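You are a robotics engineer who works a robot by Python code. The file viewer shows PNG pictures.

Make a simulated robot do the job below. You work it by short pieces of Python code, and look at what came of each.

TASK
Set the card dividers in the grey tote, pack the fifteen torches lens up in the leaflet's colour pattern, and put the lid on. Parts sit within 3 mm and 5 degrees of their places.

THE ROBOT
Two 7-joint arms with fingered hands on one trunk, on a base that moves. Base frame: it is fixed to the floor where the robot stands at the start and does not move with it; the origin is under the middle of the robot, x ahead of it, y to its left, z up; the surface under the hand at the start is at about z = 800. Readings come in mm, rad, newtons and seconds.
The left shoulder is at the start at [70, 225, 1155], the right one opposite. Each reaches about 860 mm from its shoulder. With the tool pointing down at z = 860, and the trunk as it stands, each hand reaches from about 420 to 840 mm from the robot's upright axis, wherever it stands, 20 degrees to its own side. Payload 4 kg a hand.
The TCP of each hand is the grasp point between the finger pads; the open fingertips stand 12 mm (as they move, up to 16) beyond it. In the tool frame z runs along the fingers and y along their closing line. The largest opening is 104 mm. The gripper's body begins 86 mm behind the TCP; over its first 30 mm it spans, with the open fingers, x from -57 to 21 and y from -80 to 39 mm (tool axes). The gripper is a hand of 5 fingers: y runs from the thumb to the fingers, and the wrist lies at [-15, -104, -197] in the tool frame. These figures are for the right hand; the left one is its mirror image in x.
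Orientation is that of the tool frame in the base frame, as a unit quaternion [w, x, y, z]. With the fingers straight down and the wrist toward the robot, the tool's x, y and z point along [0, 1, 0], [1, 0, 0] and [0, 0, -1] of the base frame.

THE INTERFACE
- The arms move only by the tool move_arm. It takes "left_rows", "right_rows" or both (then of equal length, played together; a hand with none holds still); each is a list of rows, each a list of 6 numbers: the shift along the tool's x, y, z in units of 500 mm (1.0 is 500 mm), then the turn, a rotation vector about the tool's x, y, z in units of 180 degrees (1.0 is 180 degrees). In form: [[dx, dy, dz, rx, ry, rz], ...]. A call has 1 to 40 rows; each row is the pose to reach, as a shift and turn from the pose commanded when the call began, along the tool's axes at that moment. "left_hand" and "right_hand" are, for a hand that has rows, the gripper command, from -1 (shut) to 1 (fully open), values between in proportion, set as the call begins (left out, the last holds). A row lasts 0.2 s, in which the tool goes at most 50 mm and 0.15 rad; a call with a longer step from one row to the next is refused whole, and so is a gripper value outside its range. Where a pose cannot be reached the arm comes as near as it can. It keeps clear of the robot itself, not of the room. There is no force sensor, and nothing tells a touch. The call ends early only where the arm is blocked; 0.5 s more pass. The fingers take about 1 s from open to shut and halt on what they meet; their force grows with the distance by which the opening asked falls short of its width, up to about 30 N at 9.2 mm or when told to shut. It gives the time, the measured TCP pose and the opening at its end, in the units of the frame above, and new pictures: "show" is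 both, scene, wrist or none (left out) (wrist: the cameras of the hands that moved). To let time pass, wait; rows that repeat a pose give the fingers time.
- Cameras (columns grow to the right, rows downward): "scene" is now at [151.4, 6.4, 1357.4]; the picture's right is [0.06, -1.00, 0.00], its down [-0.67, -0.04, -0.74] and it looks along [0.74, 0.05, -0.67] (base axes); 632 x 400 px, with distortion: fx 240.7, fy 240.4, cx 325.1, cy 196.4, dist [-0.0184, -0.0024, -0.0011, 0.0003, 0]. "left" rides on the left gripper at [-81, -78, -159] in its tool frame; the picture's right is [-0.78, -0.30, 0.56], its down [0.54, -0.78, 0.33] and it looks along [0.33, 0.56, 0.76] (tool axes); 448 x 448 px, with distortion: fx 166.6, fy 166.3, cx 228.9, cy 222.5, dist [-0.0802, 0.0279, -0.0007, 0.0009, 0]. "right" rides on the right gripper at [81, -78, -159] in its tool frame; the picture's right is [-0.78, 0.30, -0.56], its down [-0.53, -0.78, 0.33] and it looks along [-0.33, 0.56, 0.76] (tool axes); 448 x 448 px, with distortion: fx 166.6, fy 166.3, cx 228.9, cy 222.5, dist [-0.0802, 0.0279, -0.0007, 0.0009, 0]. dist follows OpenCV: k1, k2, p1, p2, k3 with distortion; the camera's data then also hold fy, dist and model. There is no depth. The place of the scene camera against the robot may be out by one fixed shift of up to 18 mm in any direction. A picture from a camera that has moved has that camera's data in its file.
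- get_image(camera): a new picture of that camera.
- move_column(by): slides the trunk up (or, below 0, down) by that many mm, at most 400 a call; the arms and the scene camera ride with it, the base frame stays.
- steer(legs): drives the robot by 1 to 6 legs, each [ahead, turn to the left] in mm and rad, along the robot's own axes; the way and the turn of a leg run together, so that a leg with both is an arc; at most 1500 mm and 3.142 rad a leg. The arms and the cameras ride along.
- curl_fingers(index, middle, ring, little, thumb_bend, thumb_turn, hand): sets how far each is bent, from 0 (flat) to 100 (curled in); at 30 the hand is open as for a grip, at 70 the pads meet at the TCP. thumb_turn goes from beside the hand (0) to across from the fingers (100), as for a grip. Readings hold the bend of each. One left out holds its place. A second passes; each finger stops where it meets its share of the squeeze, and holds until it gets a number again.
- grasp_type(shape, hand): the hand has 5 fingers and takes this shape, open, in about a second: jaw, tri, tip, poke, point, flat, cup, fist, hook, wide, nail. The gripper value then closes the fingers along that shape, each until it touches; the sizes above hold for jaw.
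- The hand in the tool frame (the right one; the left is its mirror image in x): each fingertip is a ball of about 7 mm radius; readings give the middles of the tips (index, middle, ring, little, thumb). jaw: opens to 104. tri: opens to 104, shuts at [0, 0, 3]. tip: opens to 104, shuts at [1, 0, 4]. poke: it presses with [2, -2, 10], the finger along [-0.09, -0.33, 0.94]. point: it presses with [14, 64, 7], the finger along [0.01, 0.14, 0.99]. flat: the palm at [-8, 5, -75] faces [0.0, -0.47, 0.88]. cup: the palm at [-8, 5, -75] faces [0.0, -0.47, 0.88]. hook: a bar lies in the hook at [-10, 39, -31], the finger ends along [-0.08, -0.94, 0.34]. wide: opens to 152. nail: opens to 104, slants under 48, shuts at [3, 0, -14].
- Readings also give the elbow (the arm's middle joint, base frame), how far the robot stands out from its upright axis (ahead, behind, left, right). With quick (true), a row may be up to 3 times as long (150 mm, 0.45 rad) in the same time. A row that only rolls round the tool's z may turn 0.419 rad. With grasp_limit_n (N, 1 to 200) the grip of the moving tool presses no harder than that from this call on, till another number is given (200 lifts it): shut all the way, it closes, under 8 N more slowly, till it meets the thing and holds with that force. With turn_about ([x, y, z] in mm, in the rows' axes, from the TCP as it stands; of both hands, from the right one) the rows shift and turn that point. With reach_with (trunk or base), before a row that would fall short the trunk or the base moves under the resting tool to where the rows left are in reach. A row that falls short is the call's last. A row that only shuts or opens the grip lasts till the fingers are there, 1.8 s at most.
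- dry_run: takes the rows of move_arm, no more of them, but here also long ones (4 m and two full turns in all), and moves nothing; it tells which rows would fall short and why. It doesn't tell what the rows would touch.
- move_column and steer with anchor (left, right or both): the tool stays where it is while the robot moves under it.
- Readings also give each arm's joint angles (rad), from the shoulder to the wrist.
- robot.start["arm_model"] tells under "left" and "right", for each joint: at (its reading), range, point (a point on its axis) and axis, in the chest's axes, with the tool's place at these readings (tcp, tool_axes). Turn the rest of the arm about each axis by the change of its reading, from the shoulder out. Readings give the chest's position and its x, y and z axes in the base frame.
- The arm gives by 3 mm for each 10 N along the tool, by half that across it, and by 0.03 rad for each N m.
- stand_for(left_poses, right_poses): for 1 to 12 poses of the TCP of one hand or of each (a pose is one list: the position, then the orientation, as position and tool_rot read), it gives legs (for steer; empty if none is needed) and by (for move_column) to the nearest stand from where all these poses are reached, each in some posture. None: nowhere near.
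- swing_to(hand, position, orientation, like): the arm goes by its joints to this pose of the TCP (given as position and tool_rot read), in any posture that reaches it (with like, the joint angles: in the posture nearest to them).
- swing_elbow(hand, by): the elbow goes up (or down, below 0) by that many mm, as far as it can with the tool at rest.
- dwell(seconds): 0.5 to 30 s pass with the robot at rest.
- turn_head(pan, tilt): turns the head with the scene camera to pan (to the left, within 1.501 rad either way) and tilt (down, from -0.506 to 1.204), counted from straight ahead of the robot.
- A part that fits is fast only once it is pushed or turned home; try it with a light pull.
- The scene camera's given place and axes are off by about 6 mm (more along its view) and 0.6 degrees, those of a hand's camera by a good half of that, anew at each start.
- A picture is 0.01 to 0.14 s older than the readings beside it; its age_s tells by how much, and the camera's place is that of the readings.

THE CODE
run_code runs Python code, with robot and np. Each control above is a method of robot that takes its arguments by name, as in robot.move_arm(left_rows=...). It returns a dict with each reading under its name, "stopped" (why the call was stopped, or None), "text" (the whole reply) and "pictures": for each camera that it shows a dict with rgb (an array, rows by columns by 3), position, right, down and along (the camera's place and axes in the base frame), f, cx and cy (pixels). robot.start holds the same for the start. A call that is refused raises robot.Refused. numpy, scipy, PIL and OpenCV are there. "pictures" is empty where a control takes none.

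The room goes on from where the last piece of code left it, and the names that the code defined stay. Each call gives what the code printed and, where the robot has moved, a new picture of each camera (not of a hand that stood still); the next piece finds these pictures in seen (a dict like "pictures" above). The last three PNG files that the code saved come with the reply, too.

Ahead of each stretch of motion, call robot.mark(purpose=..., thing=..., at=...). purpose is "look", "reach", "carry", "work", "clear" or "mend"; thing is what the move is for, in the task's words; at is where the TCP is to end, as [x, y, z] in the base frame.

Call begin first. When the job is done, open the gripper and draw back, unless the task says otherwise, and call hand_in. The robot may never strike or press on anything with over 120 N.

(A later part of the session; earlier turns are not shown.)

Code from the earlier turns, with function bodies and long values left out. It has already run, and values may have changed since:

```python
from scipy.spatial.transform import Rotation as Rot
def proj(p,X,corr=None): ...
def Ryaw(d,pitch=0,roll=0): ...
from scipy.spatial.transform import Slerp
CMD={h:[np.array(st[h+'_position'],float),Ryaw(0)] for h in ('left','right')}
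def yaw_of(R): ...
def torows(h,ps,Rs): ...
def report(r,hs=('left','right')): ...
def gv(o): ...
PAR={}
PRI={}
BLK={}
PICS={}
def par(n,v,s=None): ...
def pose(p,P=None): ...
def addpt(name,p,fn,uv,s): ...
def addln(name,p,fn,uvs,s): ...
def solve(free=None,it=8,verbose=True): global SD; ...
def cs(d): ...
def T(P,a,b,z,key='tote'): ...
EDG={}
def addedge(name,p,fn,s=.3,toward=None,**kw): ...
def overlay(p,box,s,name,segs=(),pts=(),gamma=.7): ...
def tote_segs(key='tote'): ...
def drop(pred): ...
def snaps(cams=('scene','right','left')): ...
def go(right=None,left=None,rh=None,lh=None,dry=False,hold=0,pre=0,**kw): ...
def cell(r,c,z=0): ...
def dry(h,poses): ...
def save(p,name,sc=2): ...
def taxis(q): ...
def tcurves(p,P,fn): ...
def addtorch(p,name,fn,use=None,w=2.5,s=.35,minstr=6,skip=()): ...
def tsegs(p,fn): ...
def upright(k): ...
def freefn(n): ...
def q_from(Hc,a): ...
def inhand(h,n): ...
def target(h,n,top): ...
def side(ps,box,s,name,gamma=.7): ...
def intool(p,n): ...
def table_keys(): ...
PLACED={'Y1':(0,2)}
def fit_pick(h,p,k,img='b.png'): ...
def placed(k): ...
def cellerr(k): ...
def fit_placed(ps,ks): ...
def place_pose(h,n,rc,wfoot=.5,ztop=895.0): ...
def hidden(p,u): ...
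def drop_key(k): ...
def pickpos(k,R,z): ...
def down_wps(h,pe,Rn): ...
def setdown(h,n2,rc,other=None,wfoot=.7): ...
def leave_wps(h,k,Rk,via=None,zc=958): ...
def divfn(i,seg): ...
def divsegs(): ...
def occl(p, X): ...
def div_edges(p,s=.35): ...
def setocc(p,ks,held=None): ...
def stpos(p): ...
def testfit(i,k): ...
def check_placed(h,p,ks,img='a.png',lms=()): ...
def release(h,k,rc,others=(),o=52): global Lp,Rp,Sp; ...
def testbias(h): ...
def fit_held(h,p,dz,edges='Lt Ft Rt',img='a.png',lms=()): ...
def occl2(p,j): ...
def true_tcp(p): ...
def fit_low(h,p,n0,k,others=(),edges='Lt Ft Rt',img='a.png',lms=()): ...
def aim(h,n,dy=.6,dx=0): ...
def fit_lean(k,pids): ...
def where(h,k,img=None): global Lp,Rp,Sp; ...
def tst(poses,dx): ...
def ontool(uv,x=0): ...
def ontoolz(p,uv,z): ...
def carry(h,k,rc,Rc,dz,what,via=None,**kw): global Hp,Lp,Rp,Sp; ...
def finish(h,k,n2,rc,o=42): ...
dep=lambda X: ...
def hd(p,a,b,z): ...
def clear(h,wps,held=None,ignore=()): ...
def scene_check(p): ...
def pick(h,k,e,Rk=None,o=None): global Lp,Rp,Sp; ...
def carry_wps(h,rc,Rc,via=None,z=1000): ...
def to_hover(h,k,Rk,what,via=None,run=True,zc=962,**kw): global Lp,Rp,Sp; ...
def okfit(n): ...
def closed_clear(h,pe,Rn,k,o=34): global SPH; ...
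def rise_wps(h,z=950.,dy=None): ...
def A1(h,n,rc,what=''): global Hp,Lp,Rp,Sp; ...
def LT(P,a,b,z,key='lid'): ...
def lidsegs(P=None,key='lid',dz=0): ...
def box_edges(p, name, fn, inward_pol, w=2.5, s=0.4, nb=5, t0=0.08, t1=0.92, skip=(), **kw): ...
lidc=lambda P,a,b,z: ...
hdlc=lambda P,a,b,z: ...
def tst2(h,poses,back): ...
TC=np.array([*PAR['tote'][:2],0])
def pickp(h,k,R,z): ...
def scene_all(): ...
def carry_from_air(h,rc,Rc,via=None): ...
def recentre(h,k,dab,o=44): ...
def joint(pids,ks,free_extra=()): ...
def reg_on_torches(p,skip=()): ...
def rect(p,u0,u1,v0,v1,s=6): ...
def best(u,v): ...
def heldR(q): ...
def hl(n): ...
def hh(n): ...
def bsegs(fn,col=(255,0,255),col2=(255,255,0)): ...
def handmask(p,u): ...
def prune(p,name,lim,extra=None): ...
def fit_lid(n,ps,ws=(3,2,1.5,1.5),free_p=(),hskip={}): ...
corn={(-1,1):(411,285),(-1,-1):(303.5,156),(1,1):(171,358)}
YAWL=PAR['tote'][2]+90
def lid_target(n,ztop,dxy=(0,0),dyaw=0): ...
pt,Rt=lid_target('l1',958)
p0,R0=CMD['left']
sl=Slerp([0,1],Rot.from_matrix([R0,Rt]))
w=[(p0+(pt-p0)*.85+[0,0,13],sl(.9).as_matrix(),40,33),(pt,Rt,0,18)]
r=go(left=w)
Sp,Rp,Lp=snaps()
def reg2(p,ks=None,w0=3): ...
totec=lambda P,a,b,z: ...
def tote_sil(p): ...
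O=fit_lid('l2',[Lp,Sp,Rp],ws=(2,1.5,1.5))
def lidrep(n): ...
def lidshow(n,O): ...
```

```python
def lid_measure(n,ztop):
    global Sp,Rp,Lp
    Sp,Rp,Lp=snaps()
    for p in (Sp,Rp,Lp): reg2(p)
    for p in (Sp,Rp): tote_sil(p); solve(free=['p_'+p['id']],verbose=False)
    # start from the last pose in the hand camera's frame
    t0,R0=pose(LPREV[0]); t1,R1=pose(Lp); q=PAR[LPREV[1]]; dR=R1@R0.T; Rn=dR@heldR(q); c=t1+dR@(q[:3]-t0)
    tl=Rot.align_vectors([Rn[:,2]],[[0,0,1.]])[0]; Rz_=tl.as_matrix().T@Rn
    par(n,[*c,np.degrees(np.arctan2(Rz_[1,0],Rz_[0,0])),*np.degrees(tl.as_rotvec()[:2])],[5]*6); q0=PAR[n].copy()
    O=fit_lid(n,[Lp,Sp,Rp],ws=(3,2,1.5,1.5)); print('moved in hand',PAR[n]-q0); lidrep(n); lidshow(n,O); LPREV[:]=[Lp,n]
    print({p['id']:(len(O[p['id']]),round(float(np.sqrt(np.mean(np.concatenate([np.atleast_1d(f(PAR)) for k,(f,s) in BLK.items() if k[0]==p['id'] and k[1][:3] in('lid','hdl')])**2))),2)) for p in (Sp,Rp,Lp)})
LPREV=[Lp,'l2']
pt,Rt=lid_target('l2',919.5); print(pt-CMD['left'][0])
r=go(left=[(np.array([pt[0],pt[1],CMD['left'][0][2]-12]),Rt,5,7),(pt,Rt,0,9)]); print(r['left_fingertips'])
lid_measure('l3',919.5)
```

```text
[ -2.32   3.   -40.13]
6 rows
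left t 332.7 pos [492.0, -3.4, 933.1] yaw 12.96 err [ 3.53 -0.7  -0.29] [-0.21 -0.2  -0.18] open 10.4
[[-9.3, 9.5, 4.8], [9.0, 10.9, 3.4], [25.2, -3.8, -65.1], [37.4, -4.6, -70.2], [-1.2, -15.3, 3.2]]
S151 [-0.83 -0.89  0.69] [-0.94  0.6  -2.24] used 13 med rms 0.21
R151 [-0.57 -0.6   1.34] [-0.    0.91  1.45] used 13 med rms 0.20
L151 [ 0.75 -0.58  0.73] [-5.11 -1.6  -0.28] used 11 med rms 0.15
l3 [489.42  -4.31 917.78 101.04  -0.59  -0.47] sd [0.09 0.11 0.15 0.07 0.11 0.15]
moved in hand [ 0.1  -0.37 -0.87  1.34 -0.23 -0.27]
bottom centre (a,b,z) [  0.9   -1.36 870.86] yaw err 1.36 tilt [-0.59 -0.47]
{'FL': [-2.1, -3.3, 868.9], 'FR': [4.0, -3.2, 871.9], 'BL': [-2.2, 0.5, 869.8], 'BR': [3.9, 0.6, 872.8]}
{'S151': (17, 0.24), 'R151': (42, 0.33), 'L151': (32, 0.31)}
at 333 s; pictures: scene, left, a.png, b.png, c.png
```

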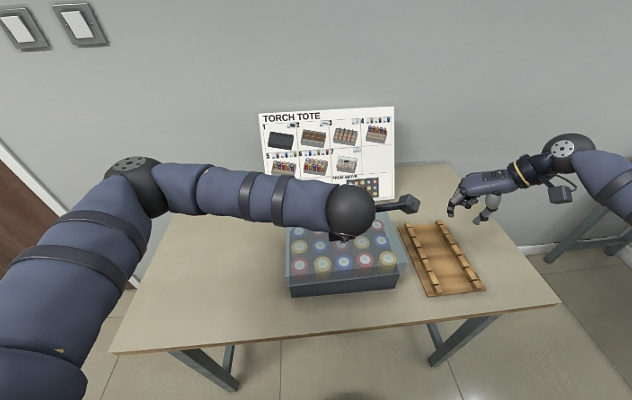

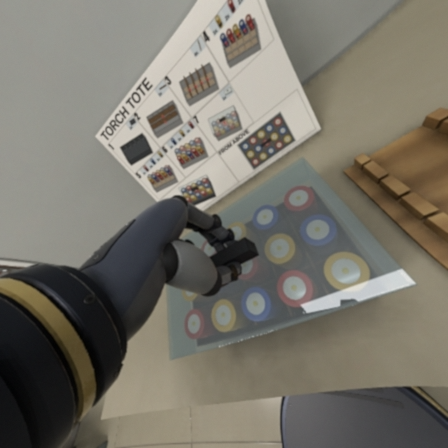

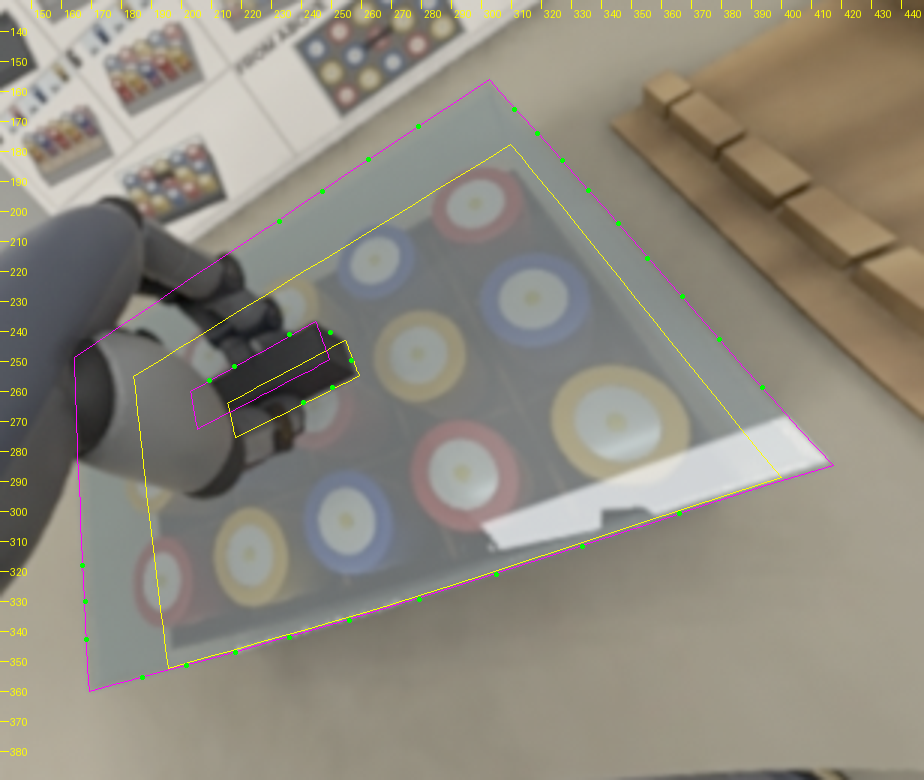

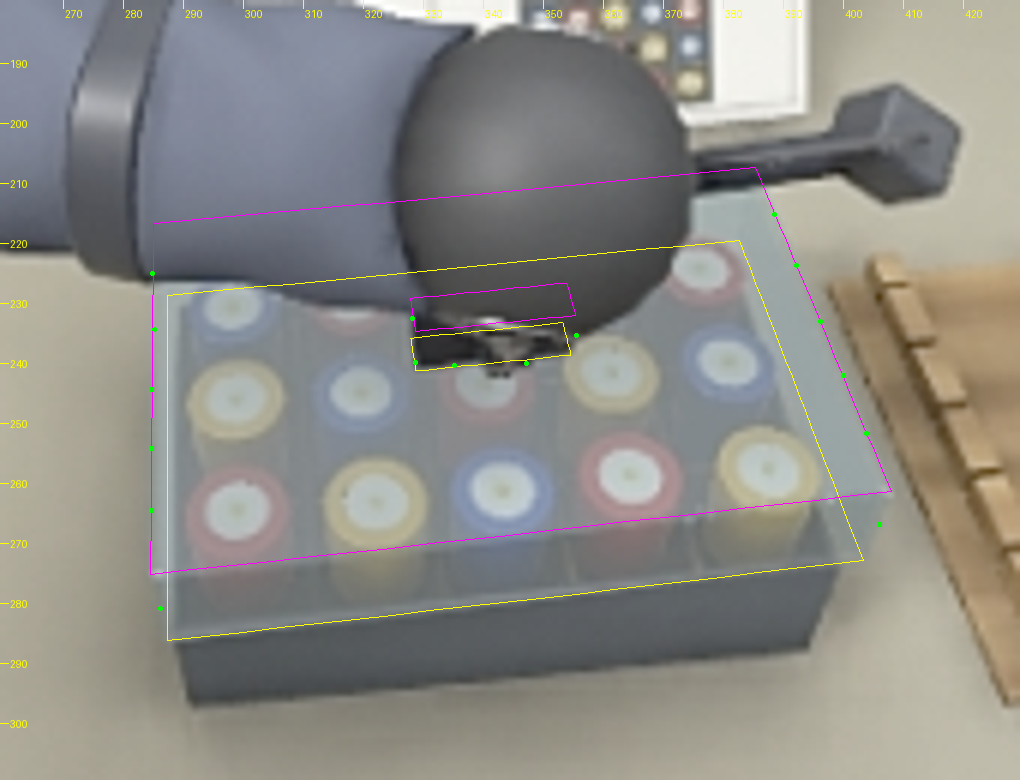

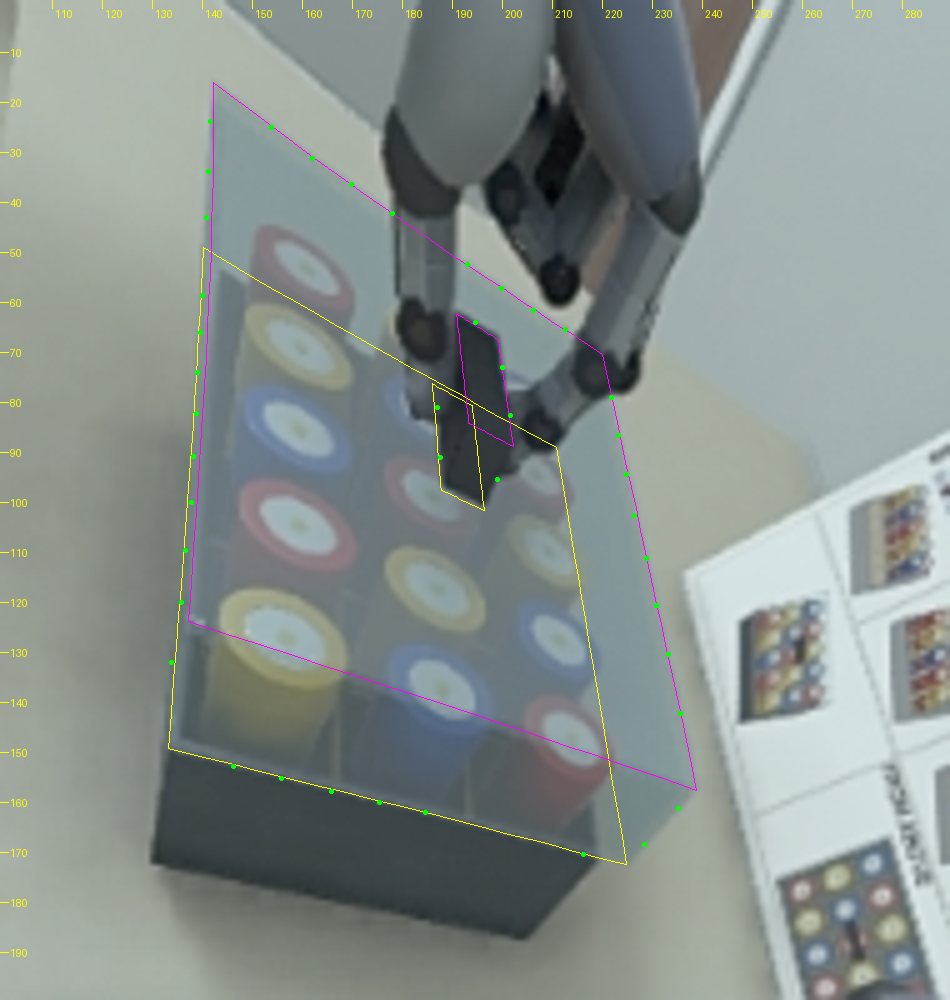

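```python
def lid_move(pt,Rt,n=4,**kw):
    p0,R0=CMD['left']; sl=Slerp([0,1],Rot.from_matrix([R0,Rt])); u=(1-np.cos(np.linspace(0,np.pi,n+1)[1:]))/2
    r=robot.move_arm(left_rows=torows('left',[p0+(pt-p0)*x for x in u],sl(u).as_matrix()),**kw); CMD['left']=[np.array(pt,float),Rt]; print('moved',pt-p0); report(r,['left']); print(r['left_fingertips'][:2],r['left_fingertips'][4]); return r
pt,Rt=lid_target('l3',916.0); r=lid_move(pt,Rt)
lid_measure('l4',916)
```

```text
moved [-0.58  0.57 -1.75]
left t 333.7 pos [489.9, -1.6, 932.0] yaw 11.72 err [2.01 0.53 0.37] [-0.17 -0.27 -0.03] open 10.4
[[-9.3, 9.5, 4.8], [9.0, 10.9, 3.4]] [-1.2, -15.3, 3.2]
S152 [-0.53 -0.58  0.73] [-0.47  0.23 -2.02] used 13 med rms 0.17
R152 [-0.24 -0.62  1.65] [ 0.4  -0.12  0.72] used 13 med rms 0.20
L152 [-0.03 -0.71  1.36] [-4.94 -3.12  0.61] used 10 med rms 0.16
l4 [488.43  -2.38 916.12  99.76  -0.35   0.16] sd [0.09 0.12 0.16 0.07 0.11 0.15]
moved in hand [-0.15  0.08  0.05 -0.04 -0.32  0.23]
bottom centre (a,b,z) [ -0.21   0.97 869.2 ] yaw err 0.08 tilt [-0.35  0.16]
{'FL': [-0.4, 0.9, 868.8], 'FR': [-0.0, 0.9, 870.2], 'BL': [-0.4, 1.1, 868.2], 'BR': [-0.0, 1.1, 869.6]}
{'S152': (17, 0.26), 'R152': (42, 0.29), 'L152': (32, 0.28)}
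at 334 s; pictures: scene, a.png, b.png, c.png
```

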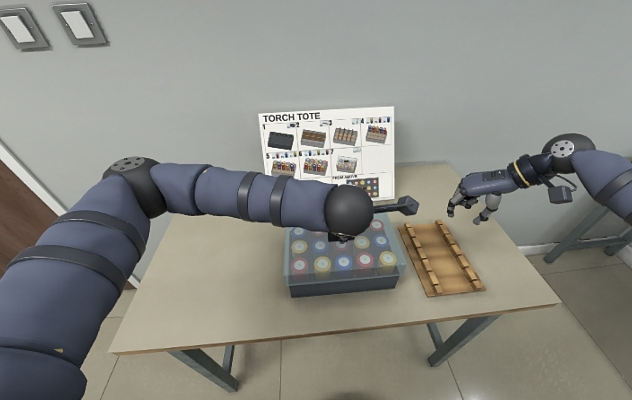

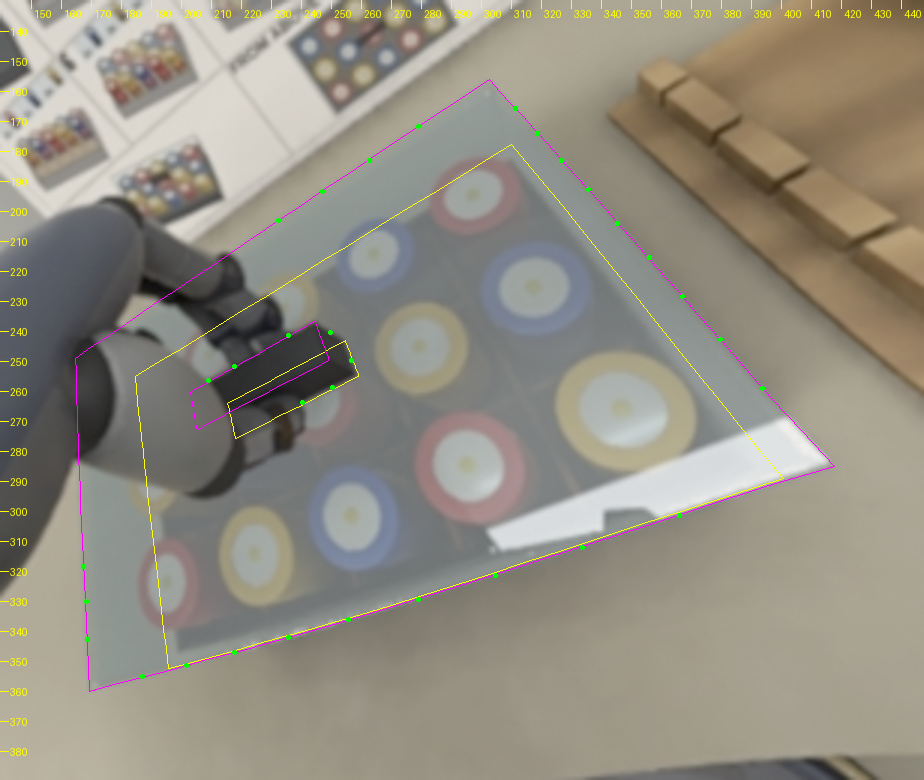

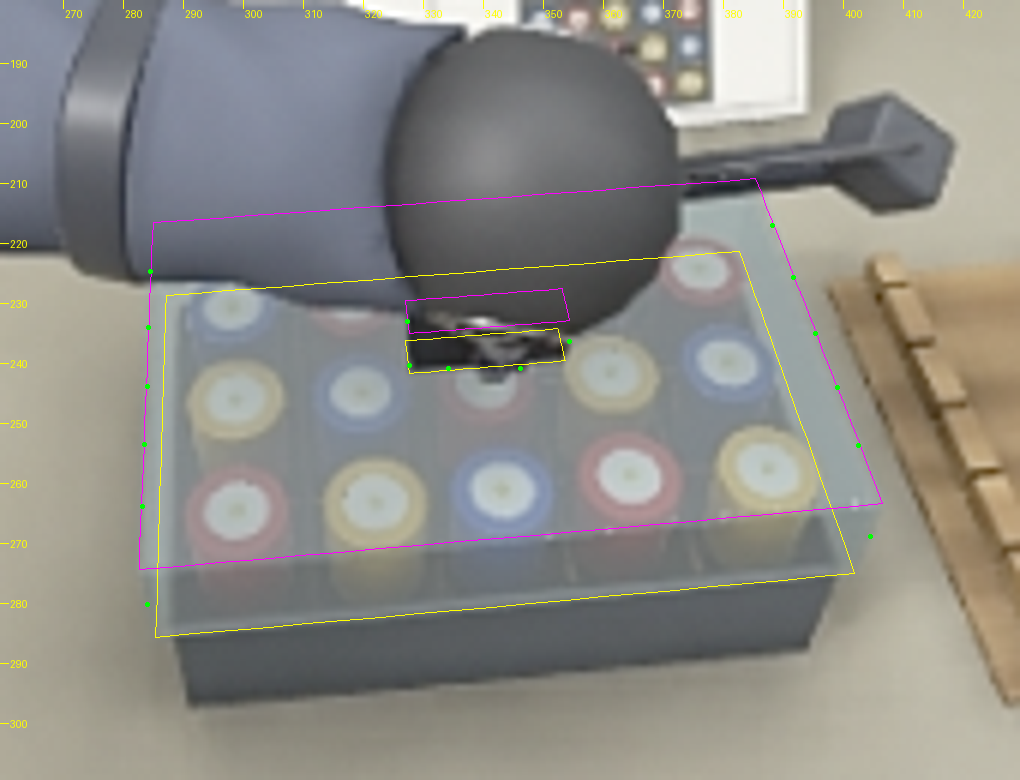

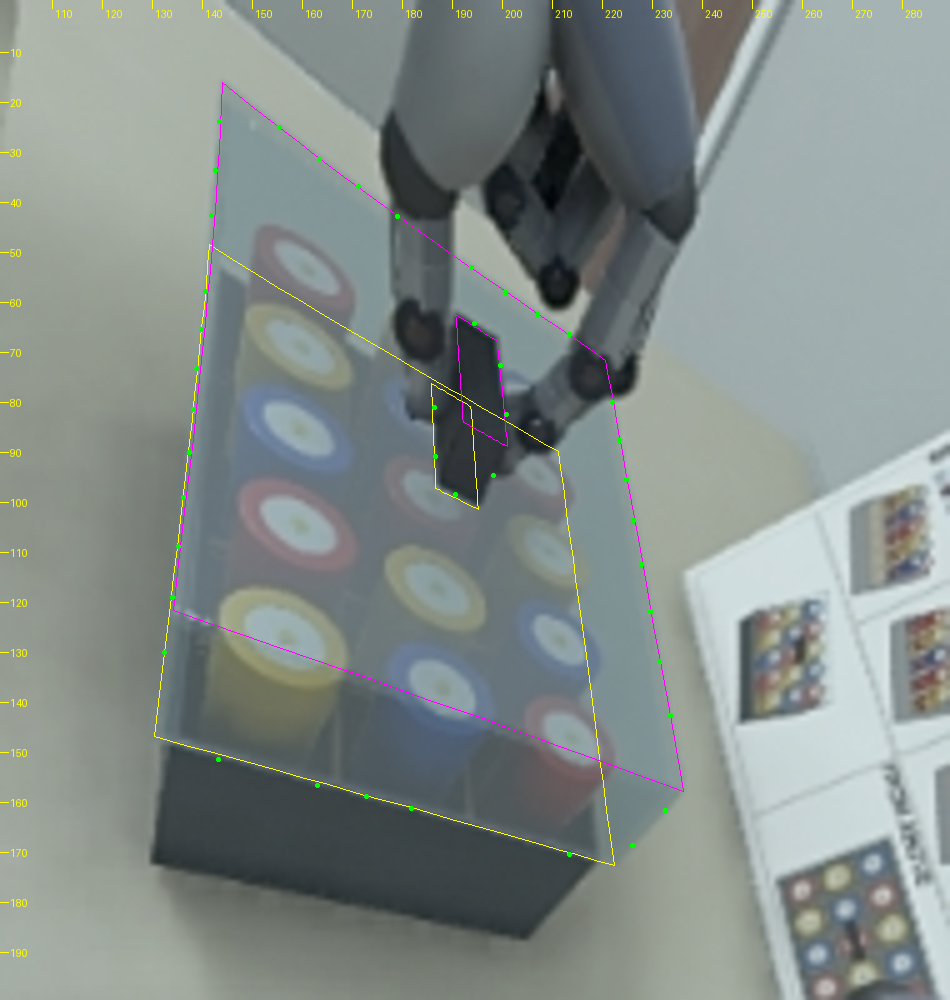

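```python
p0,R0=CMD['left']; dl=cs(PAR['tote'][2])@np.array([.15,-.75,0])
ps=[p0+dl+[0,0,-.5],p0+dl+[0,0,-2],p0+dl+[0,0,-4.5],p0+dl+[0,0,-7],p0+dl+[0,0,-8]]
r=robot.move_arm(left_rows=torows('left',ps,[R0]*5)); CMD['left']=[ps[-1],R0]; report(r,['left']); print(r['left_fingertips'])
lid_measure('l5',908)
```

```text
left t 335.0 pos [487.1, -3.1, 921.5] yaw 11.72 err [-1.06 -0.26 -2.13] [-0.17 -0.27 -0.03] open 10.4
[[-9.3, 9.5, 4.8], [9.0, 10.9, 3.4], [25.2, -3.8, -65.1], [37.4, -4.6, -70.2], [-1.2, -15.3, 3.2]]
S153 [-0.16 -0.42  0.39] [ 0.17 -0.39 -1.04] used 12 med rms 0.22
R153 [-0.5  -0.61  1.47] [0.35 0.93 1.03] used 14 med rms 0.22
L153 [-0.21 -1.14  0.68] [-4.46 -2.26  0.24] used 10 med rms 0.18
l5 [487.84  -3.47 907.39  99.81  -0.4    0.19] sd [0.09 0.11 0.15 0.07 0.11 0.15]
moved in hand [ 0.05 -0.03 -0.01 -0.01 -0.11  0.04]
bottom centre (a,b,z) [ -1.01  -0.03 860.47] yaw err 0.13 tilt [-0.4   0.19]
{'FL': [-1.3, -0.2, 860.0], 'FR': [-0.7, -0.2, 861.6], 'BL': [-1.3, 0.1, 859.3], 'BR': [-0.7, 0.1, 860.9]}
{'S153': (15, 0.19), 'R153': (43, 0.22), 'L153': (32, 0.26)}
at 335 s; pictures: scene, left, a.png, b.png, c.png
```

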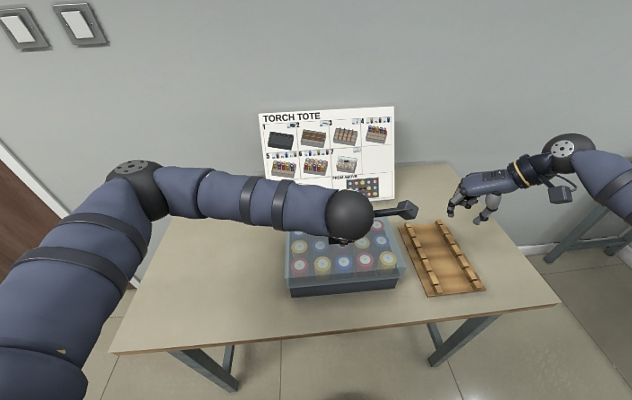

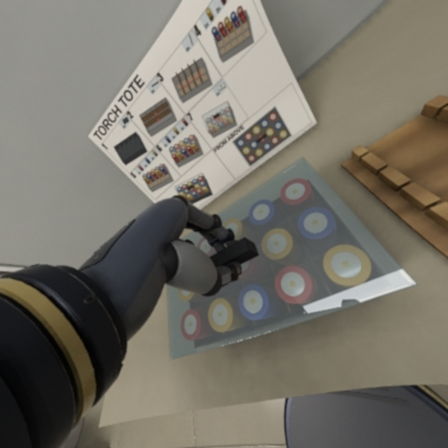

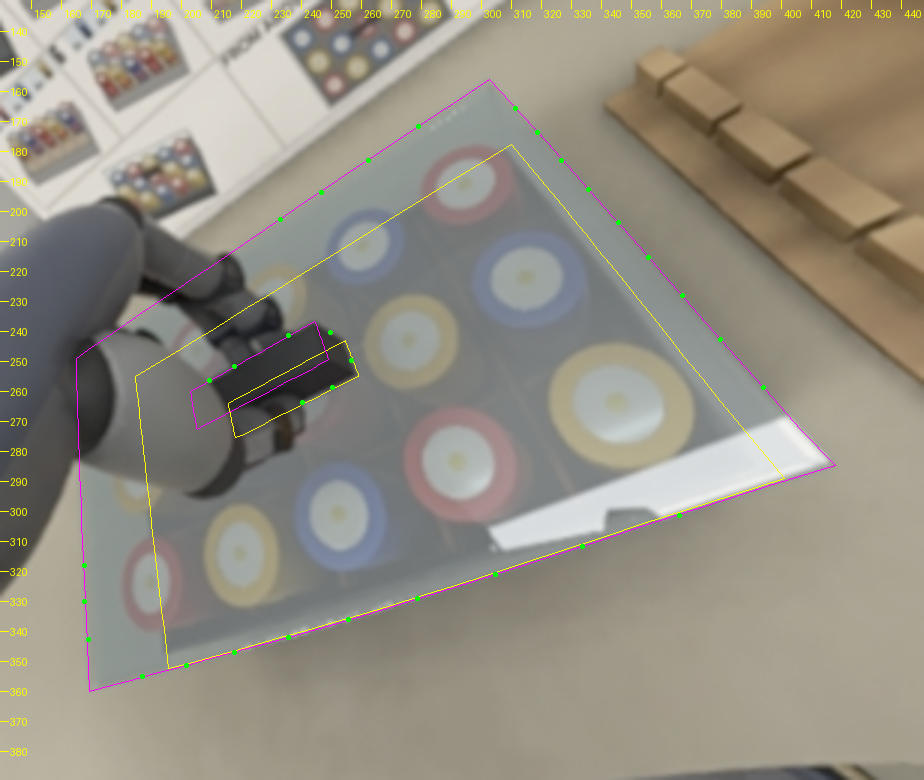

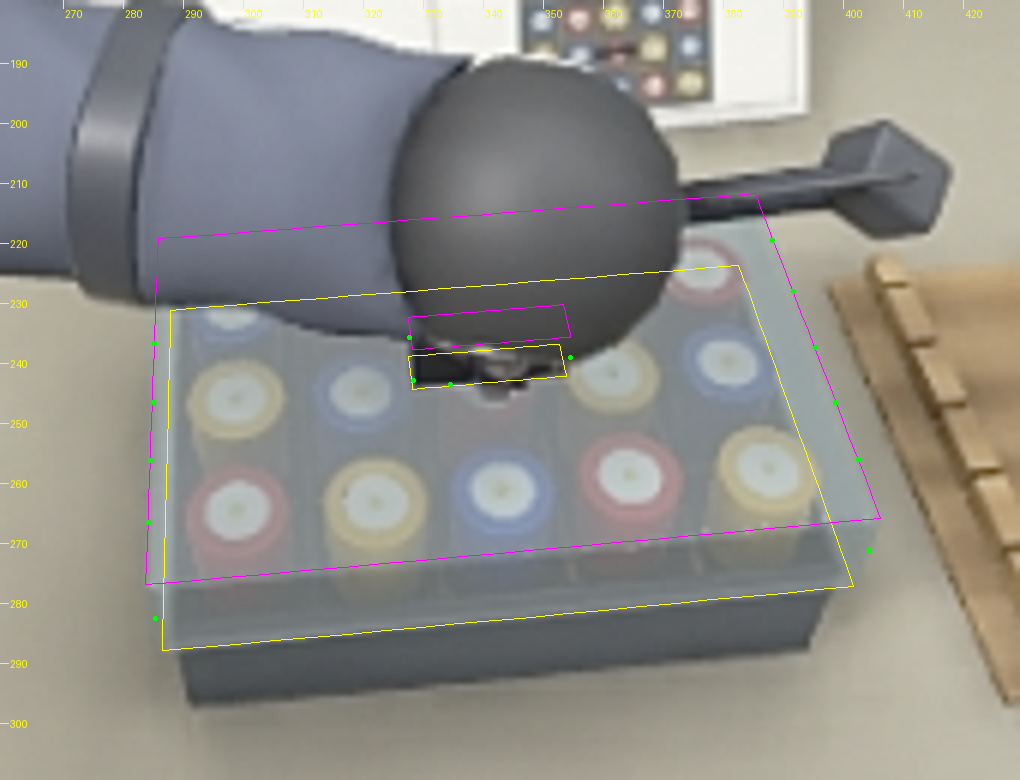

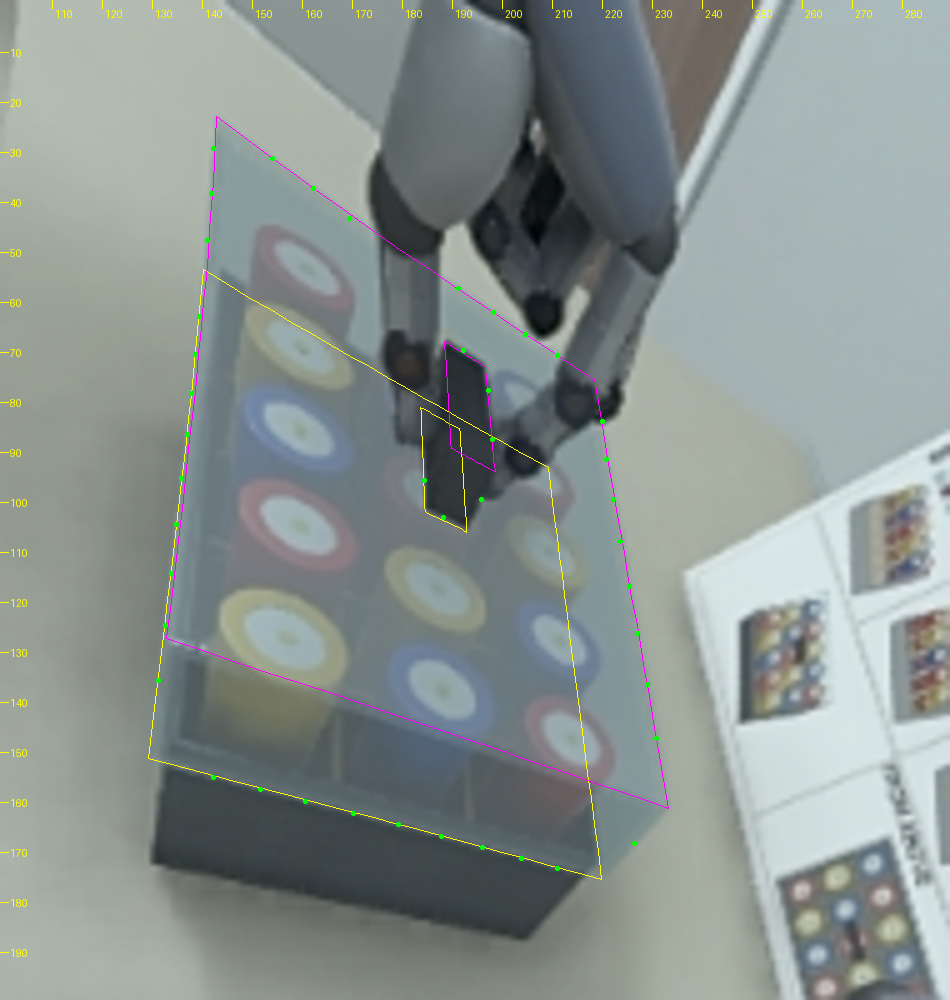

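```python
p0,R0=CMD['left']; dl=cs(PAR['tote'][2])@np.array([.7,0,0])
robot.mark(purpose='work',thing='lid, press it home',at=[float(x) for x in p0+[0,0,-10]])
ps=[p0+dl+[0,0,-z] for z in (1.5,4.5,7.5,9.3,10)]
r=robot.move_arm(left_rows=torows('left',ps,[R0]*5)); CMD['left']=[ps[-1],R0]; report(r,['left']); print(r['left_fingertips'])
lid_measure('l6',899); print('tcp',true_tcp(Lp)[0],true_tcp(PICS['L153'])[0])
```

```text
left t 336.1 pos [490.9, -2.6, 913.8] yaw 11.72 err [2.05 0.12 0.17] [-0.19 -0.11 -0.03] open 10.4
[[-9.3, 9.5, 4.8], [9.0, 10.9, 3.4], [25.2, -3.8, -65.1], [37.4, -4.6, -70.2], [-1.2, -15.3, 3.2]]
S154 [-0.46 -0.93  0.72] [-1.11  0.17 -1.46] used 11 med rms 0.20
R154 [-0.75 -0.68  1.6 ] [-0.11  1.23  1.69] used 15 med rms 0.16
L154 [ 0.23 -0.22 -0.49] [-4.36 -2.43  1.72] used 10 med rms 0.19
l6 [489.01  -3.22 899.03  99.85  -0.09   0.29] sd [0.09 0.12 0.16 0.07 0.12 0.15]
moved in hand [ 0.01  0.08 -0.04  0.11  0.39  0.13]
bottom centre (a,b,z) [  0.14   0.28 852.11] yaw err 0.16 tilt [-0.09  0.29]
{'FL': [-0.2, 0.1, 852.5], 'FR': [0.5, 0.1, 852.6], 'BL': [-0.2, 0.5, 851.6], 'BR': [0.5, 0.5, 851.8]}
{'S154': (15, 0.22), 'R154': (42, 0.36), 'L154': (32, 0.3)}
tcp [489.84  -2.18 912.33] [488.69  -2.36 920.64]
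at 336 s; pictures: scene, left, a.png, b.png, c.png
```

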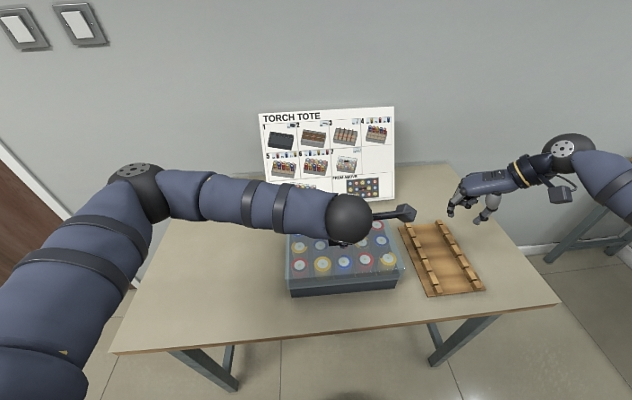

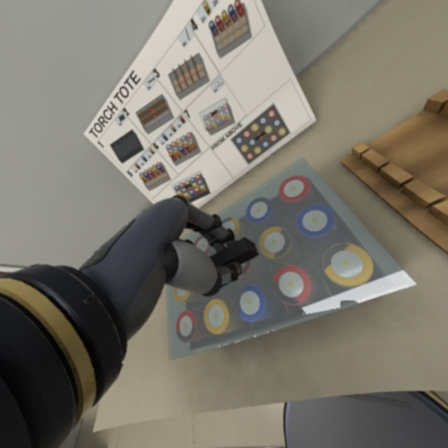

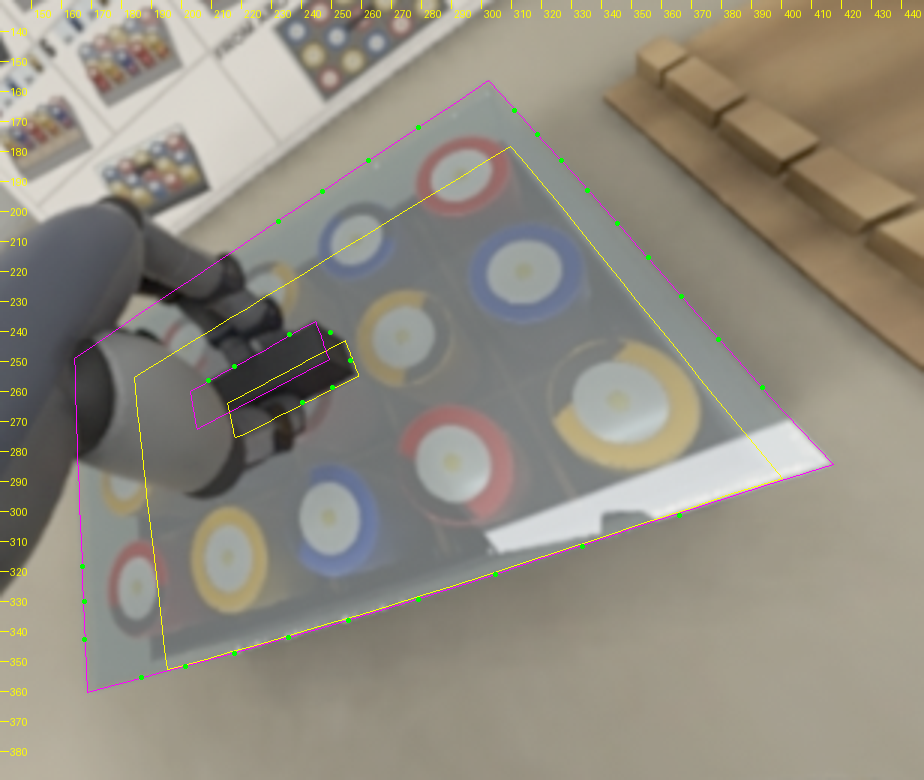

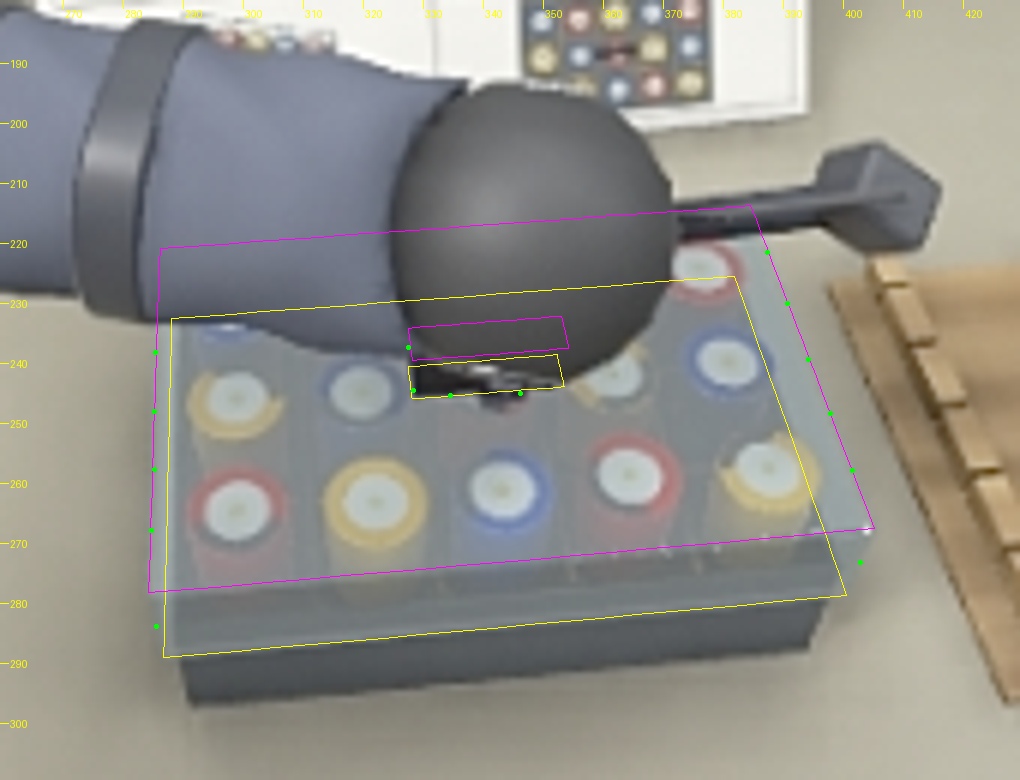

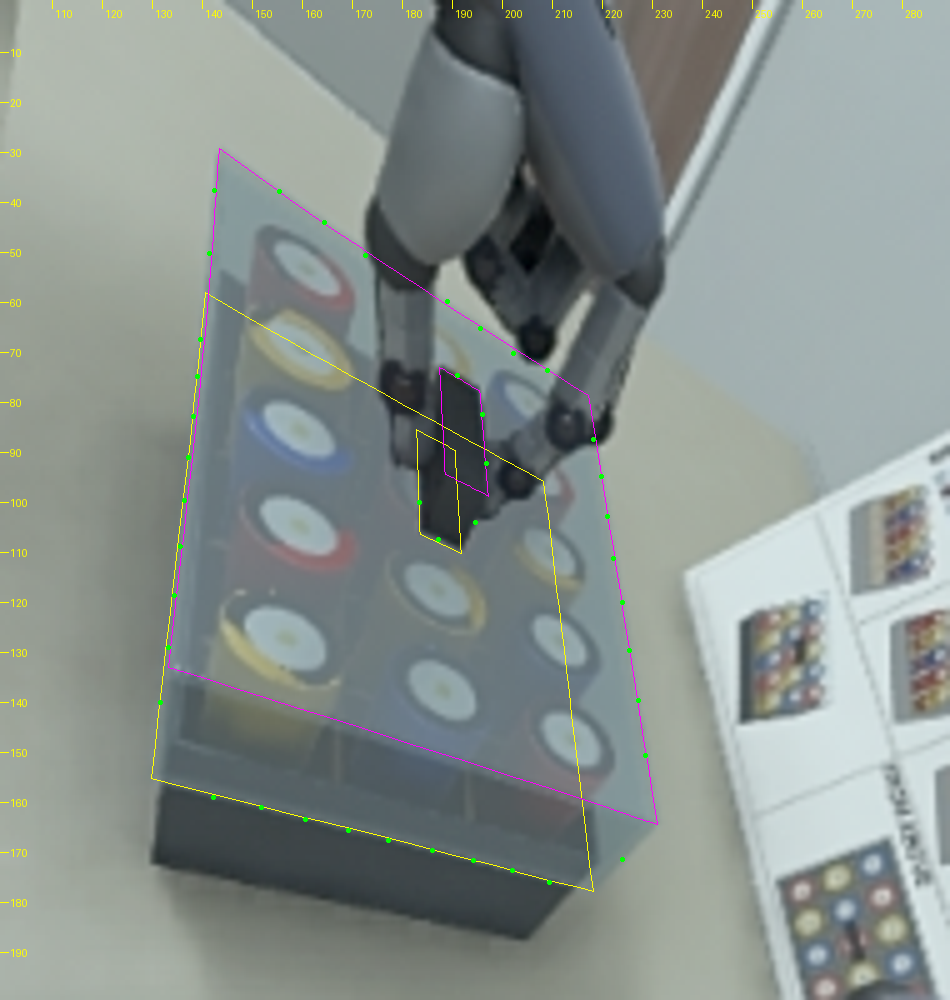

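```python
p0,R0=CMD['left']
ps=[p0+[0,0,-z] for z in (1.5,3.5,4.5,4.5)]
r=robot.move_arm(left_rows=torows('left',ps,[R0]*4)); CMD['left']=[ps[-1],R0]; report(r,['left']); print(r['left_fingertips'])
lid_measure('l7',899); print('tcp',true_tcp(Lp)[0])
```

```text
left t 337.1 pos [490.7, -3.3, 913.3] yaw 11.79 err [ 1.85 -0.58  4.17] [-0.12 -0.02  0.05] open 10.8
[[-9.3, 9.5, 4.8], [7.9, 10.8, 2.6], [25.2, -3.8, -65.1], [37.4, -4.6, -70.2], [0.0, -14.9, 2.7]]
S155 [-0.16 -0.96  0.97] [-1.04 -0.24 -1.1 ] used 10 med rms 0.20
R155 [-0.29 -0.14  1.43] [1.32 0.58 0.76] used 13 med rms 0.20
L155 [-0.12  0.09  0.87] [-3.65 -2.06  0.26] used 9 med rms 0.17
l7 [489.09  -3.25 899.09  99.8   -0.18   0.41] sd [0.09 0.12 0.16 0.07 0.12 0.16]
moved in hand [-0.02  0.    1.07 -0.06 -0.25  0.01]
bottom centre (a,b,z) [  0.11   0.18 852.17] yaw err 0.11 tilt [-0.18  0.41]
{'FL': [-0.2, 0.0, 852.5], 'FR': [0.4, 0.0, 853.0], 'BL': [-0.2, 0.3, 851.3], 'BR': [0.4, 0.3, 851.8]}
{'S155': (13, 0.19), 'R155': (41, 0.36), 'L155': (32, 0.29)}
tcp [489.97  -2.25 911.32]
at 337 s; pictures: scene, a.png, b.png, c.png
```

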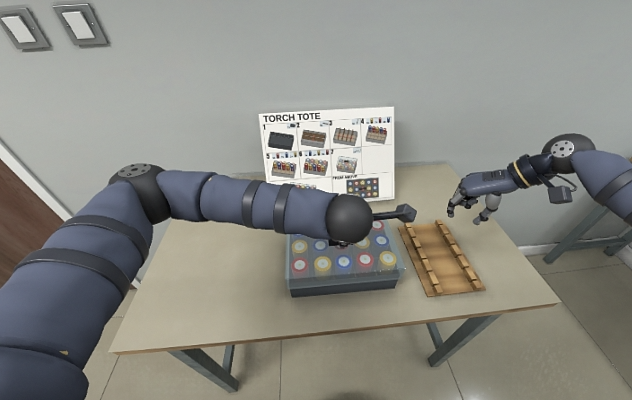

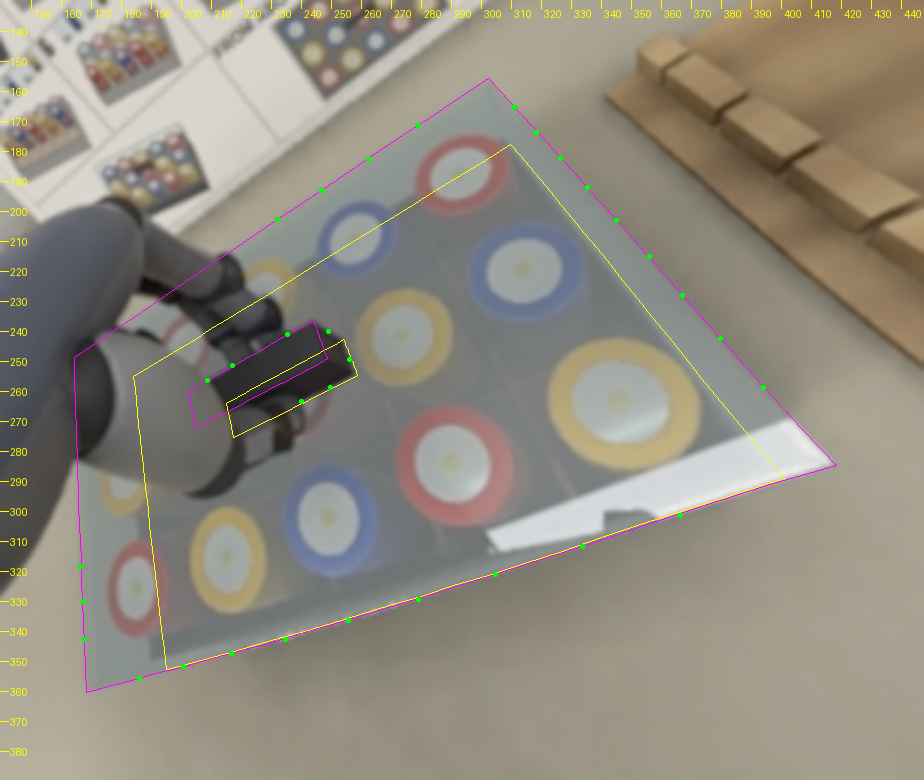

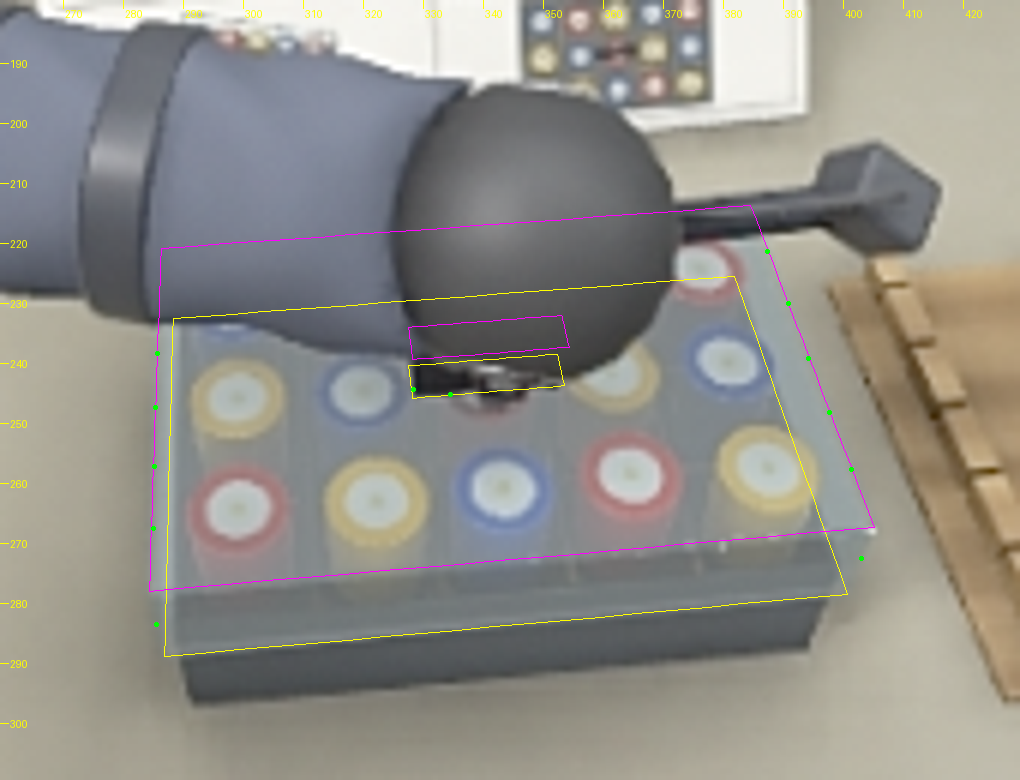

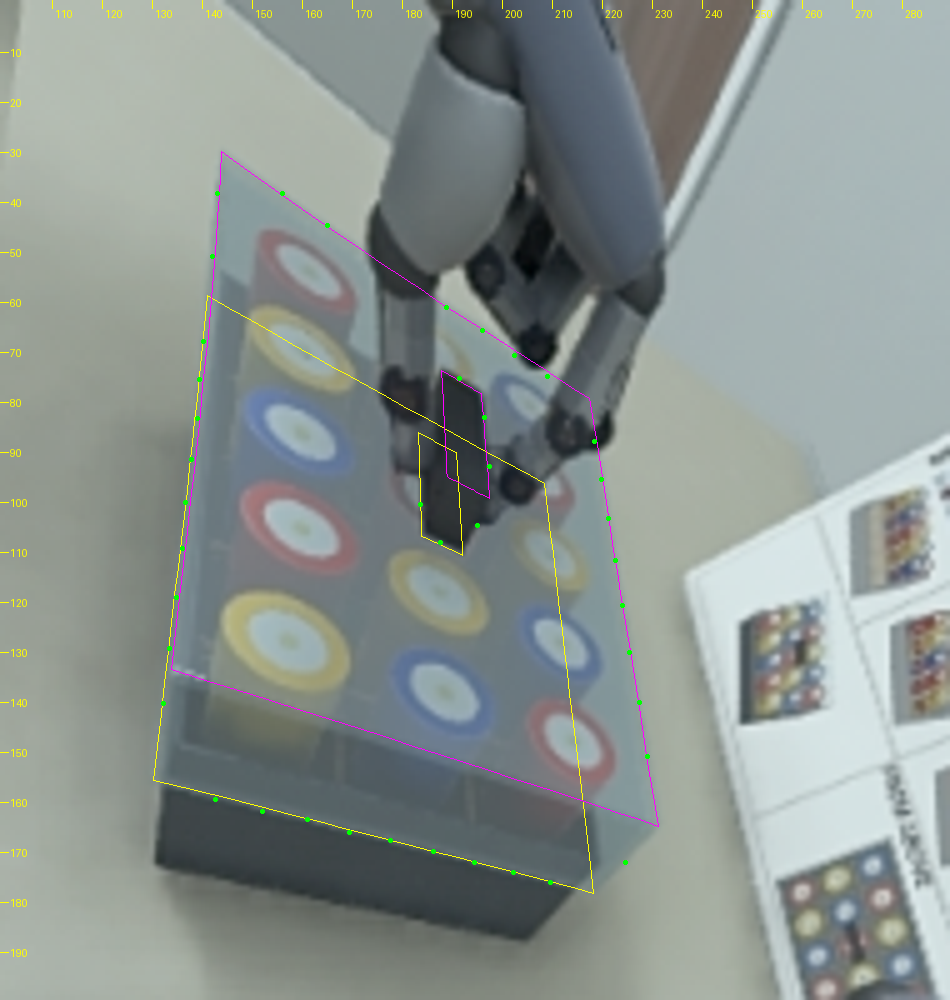

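```python
p0,R0=CMD['left']; ps=[p0+[0,0,2],p0+[0,0,3.6]]
pend=np.array([470,270,1010.])
robot.mark(purpose='clear',thing='lid',at=[float(x) for x in pend])
r=robot.move_arm(left_rows=torows('left',ps,[R0]*2),grasp_limit_n=2); CMD['left']=[ps[-1],R0]; report(r,['left'])
r=robot.move_arm(left_rows=[[0.]*6],left_hand=gv(40)); report(r,['left'])
p0=CMD['left'][0]; wl=[(p0+[0,0,85],R0,35,18),(pend,Ryaw(-5),0,38)]
r=go(left=wl,dry=True); assert r['text'].startswith('every')
r=go(left=wl,lh=gv(80))
Sp,Rp,Lp=snaps()
for p in (Sp,Rp,Lp): reg2(p)
for p in (Sp,Rp): tote_sil(p); print({b[1]:float(np.round(np.mean(BLK[b][0](PAR)),2)) for b in BLK if b[0]==p['id'] and b[1][:2]=='tb'}); solve(free=['p_'+p['id']],verbose=False)
par('l8',PAR['l7'].copy(),[5]*6); O=fit_lid('l8',[Sp,Rp],ws=(2,1.5,1.5)); lidrep('l8')
def lens_report(p):
    o={}
    for k in PLACED:
        par('tmp',PAR['P'+k].copy(),[3,3]); fn=lambda P:(np.array([*P['tmp'],P['zP'][0]]),np.array([0,0,1.]))
        for it in range(2): addtorch(p,'tmp',fn,w=1.4,use=('lens',),s=.45,minstr=5); solve(free=['tmp'],verbose=False) if (p['id'],'tmp:') in BLK else None
        if (p['id'],'tmp:') in BLK:
            rms=np.sqrt(np.mean(BLK[(p['id'],'tmp:')][0](PAR)**2)); BLK.pop((p['id'],'tmp:'))
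            if rms<.45: o[k]=np.round((cs(PAR['tote'][2]).T@np.array([*(PAR['tmp']-cell(*PLACED[k])[:2]),0]))[:2],1).tolist()
    print(p['id'],o)
lens_report(Sp); lens_report(Rp)
overlay(Sp,(260,100,430,310),5,'a.png',bsegs(hl('l8')),gamma=.9); save(Sp,'b.png')
```

```text
left t 337.9 pos [490.7, -3.4, 913.7] yaw 11.79 err [ 1.85 -0.68  0.97] [-0.12 -0.02  0.05] open 11.2
left t 339.6 pos [490.5, -3.6, 913.3] yaw 11.88 err [ 1.65 -0.88  0.57] [ 0.04 -0.    0.14] open 44.7
13 rows every row is in reach
13 rows
left t 342.6 pos [471.7, 271.6, 1010.4] yaw -4.78 err [1.7 1.6 0.4] [0.17 0.15 0.22] open 80.1
S156 [-0.77 -1.02  0.83] [-1.22  0.73 -1.27] used 14 med rms 0.13
R156 [-1.37  0.18  0.87] [ 3.68 -0.21 -0.55] used 15 med rms 0.18
L156 [ 1.85 -0.42  0.94] [-1.75 -0.61 -1.75] used 9 med rms 0.16
{'tb1-1-1': 0.32, 'tb2-11': 0.22, 'tb2-1-1': -0.24}
{'tb0-1-1': -0.32, 'tb1-1-1': 0.46, 'tb21-1': -0.48, 'tb2-11': 0.26}
l8 [489.37  -3.36 899.22  99.92  -0.08   0.6 ] sd [0.19 0.22 0.23 0.13 0.12 0.21]
bottom centre (a,b,z) [  0.22   0.14 852.3 ] yaw err 0.23 tilt [-0.08  0.6 ]
{'FL': [-0.3, -0.2, 853.2], 'FR': [0.8, -0.2, 853.1], 'BL': [-0.3, 0.5, 851.5], 'BR': [0.7, 0.5, 851.4]}
S156 {'Y1': [0.4, 1.2], 'R5': [-1.5, 0.7], 'B4': [0.7, -0.2], 'B5': [-1.1, 1.0], 'R2': [0.7, -0.5], 'B3': [0.4, 0.3], 'B2': [-0.2, 0.3], 'Y4': [-0.3, -0.9], 'Y5': [1.4, 0.0], 'Y3': [-0.9, -1.7], 'R4': [0.5, 0.3], 'B1': [0.2, 0.4], 'Y2': [-0.9, -1.4], 'R3': [1.5, 1.4]}
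R156 {'Y1': [0.3, 0.8], 'R5': [-1.7, 0.5], 'B4': [0.6, -0.4], 'B5': [-1.7, 0.7], 'R2': [1.1, -0.8], 'R1': [-0.1, 0.6], 'B3': [0.5, 0.3], 'Y4': [-0.0, -1.0], 'Y5': [0.8, -0.8], 'Y3': [-0.8, -1.9], 'R4': [0.4, 0.8], 'B1': [-0.1, 1.0], 'Y2': [-0.6, -1.7], 'R3': [1.6, 1.6]}
at 343 s; pictures: scene, left, a.png, b.png
```

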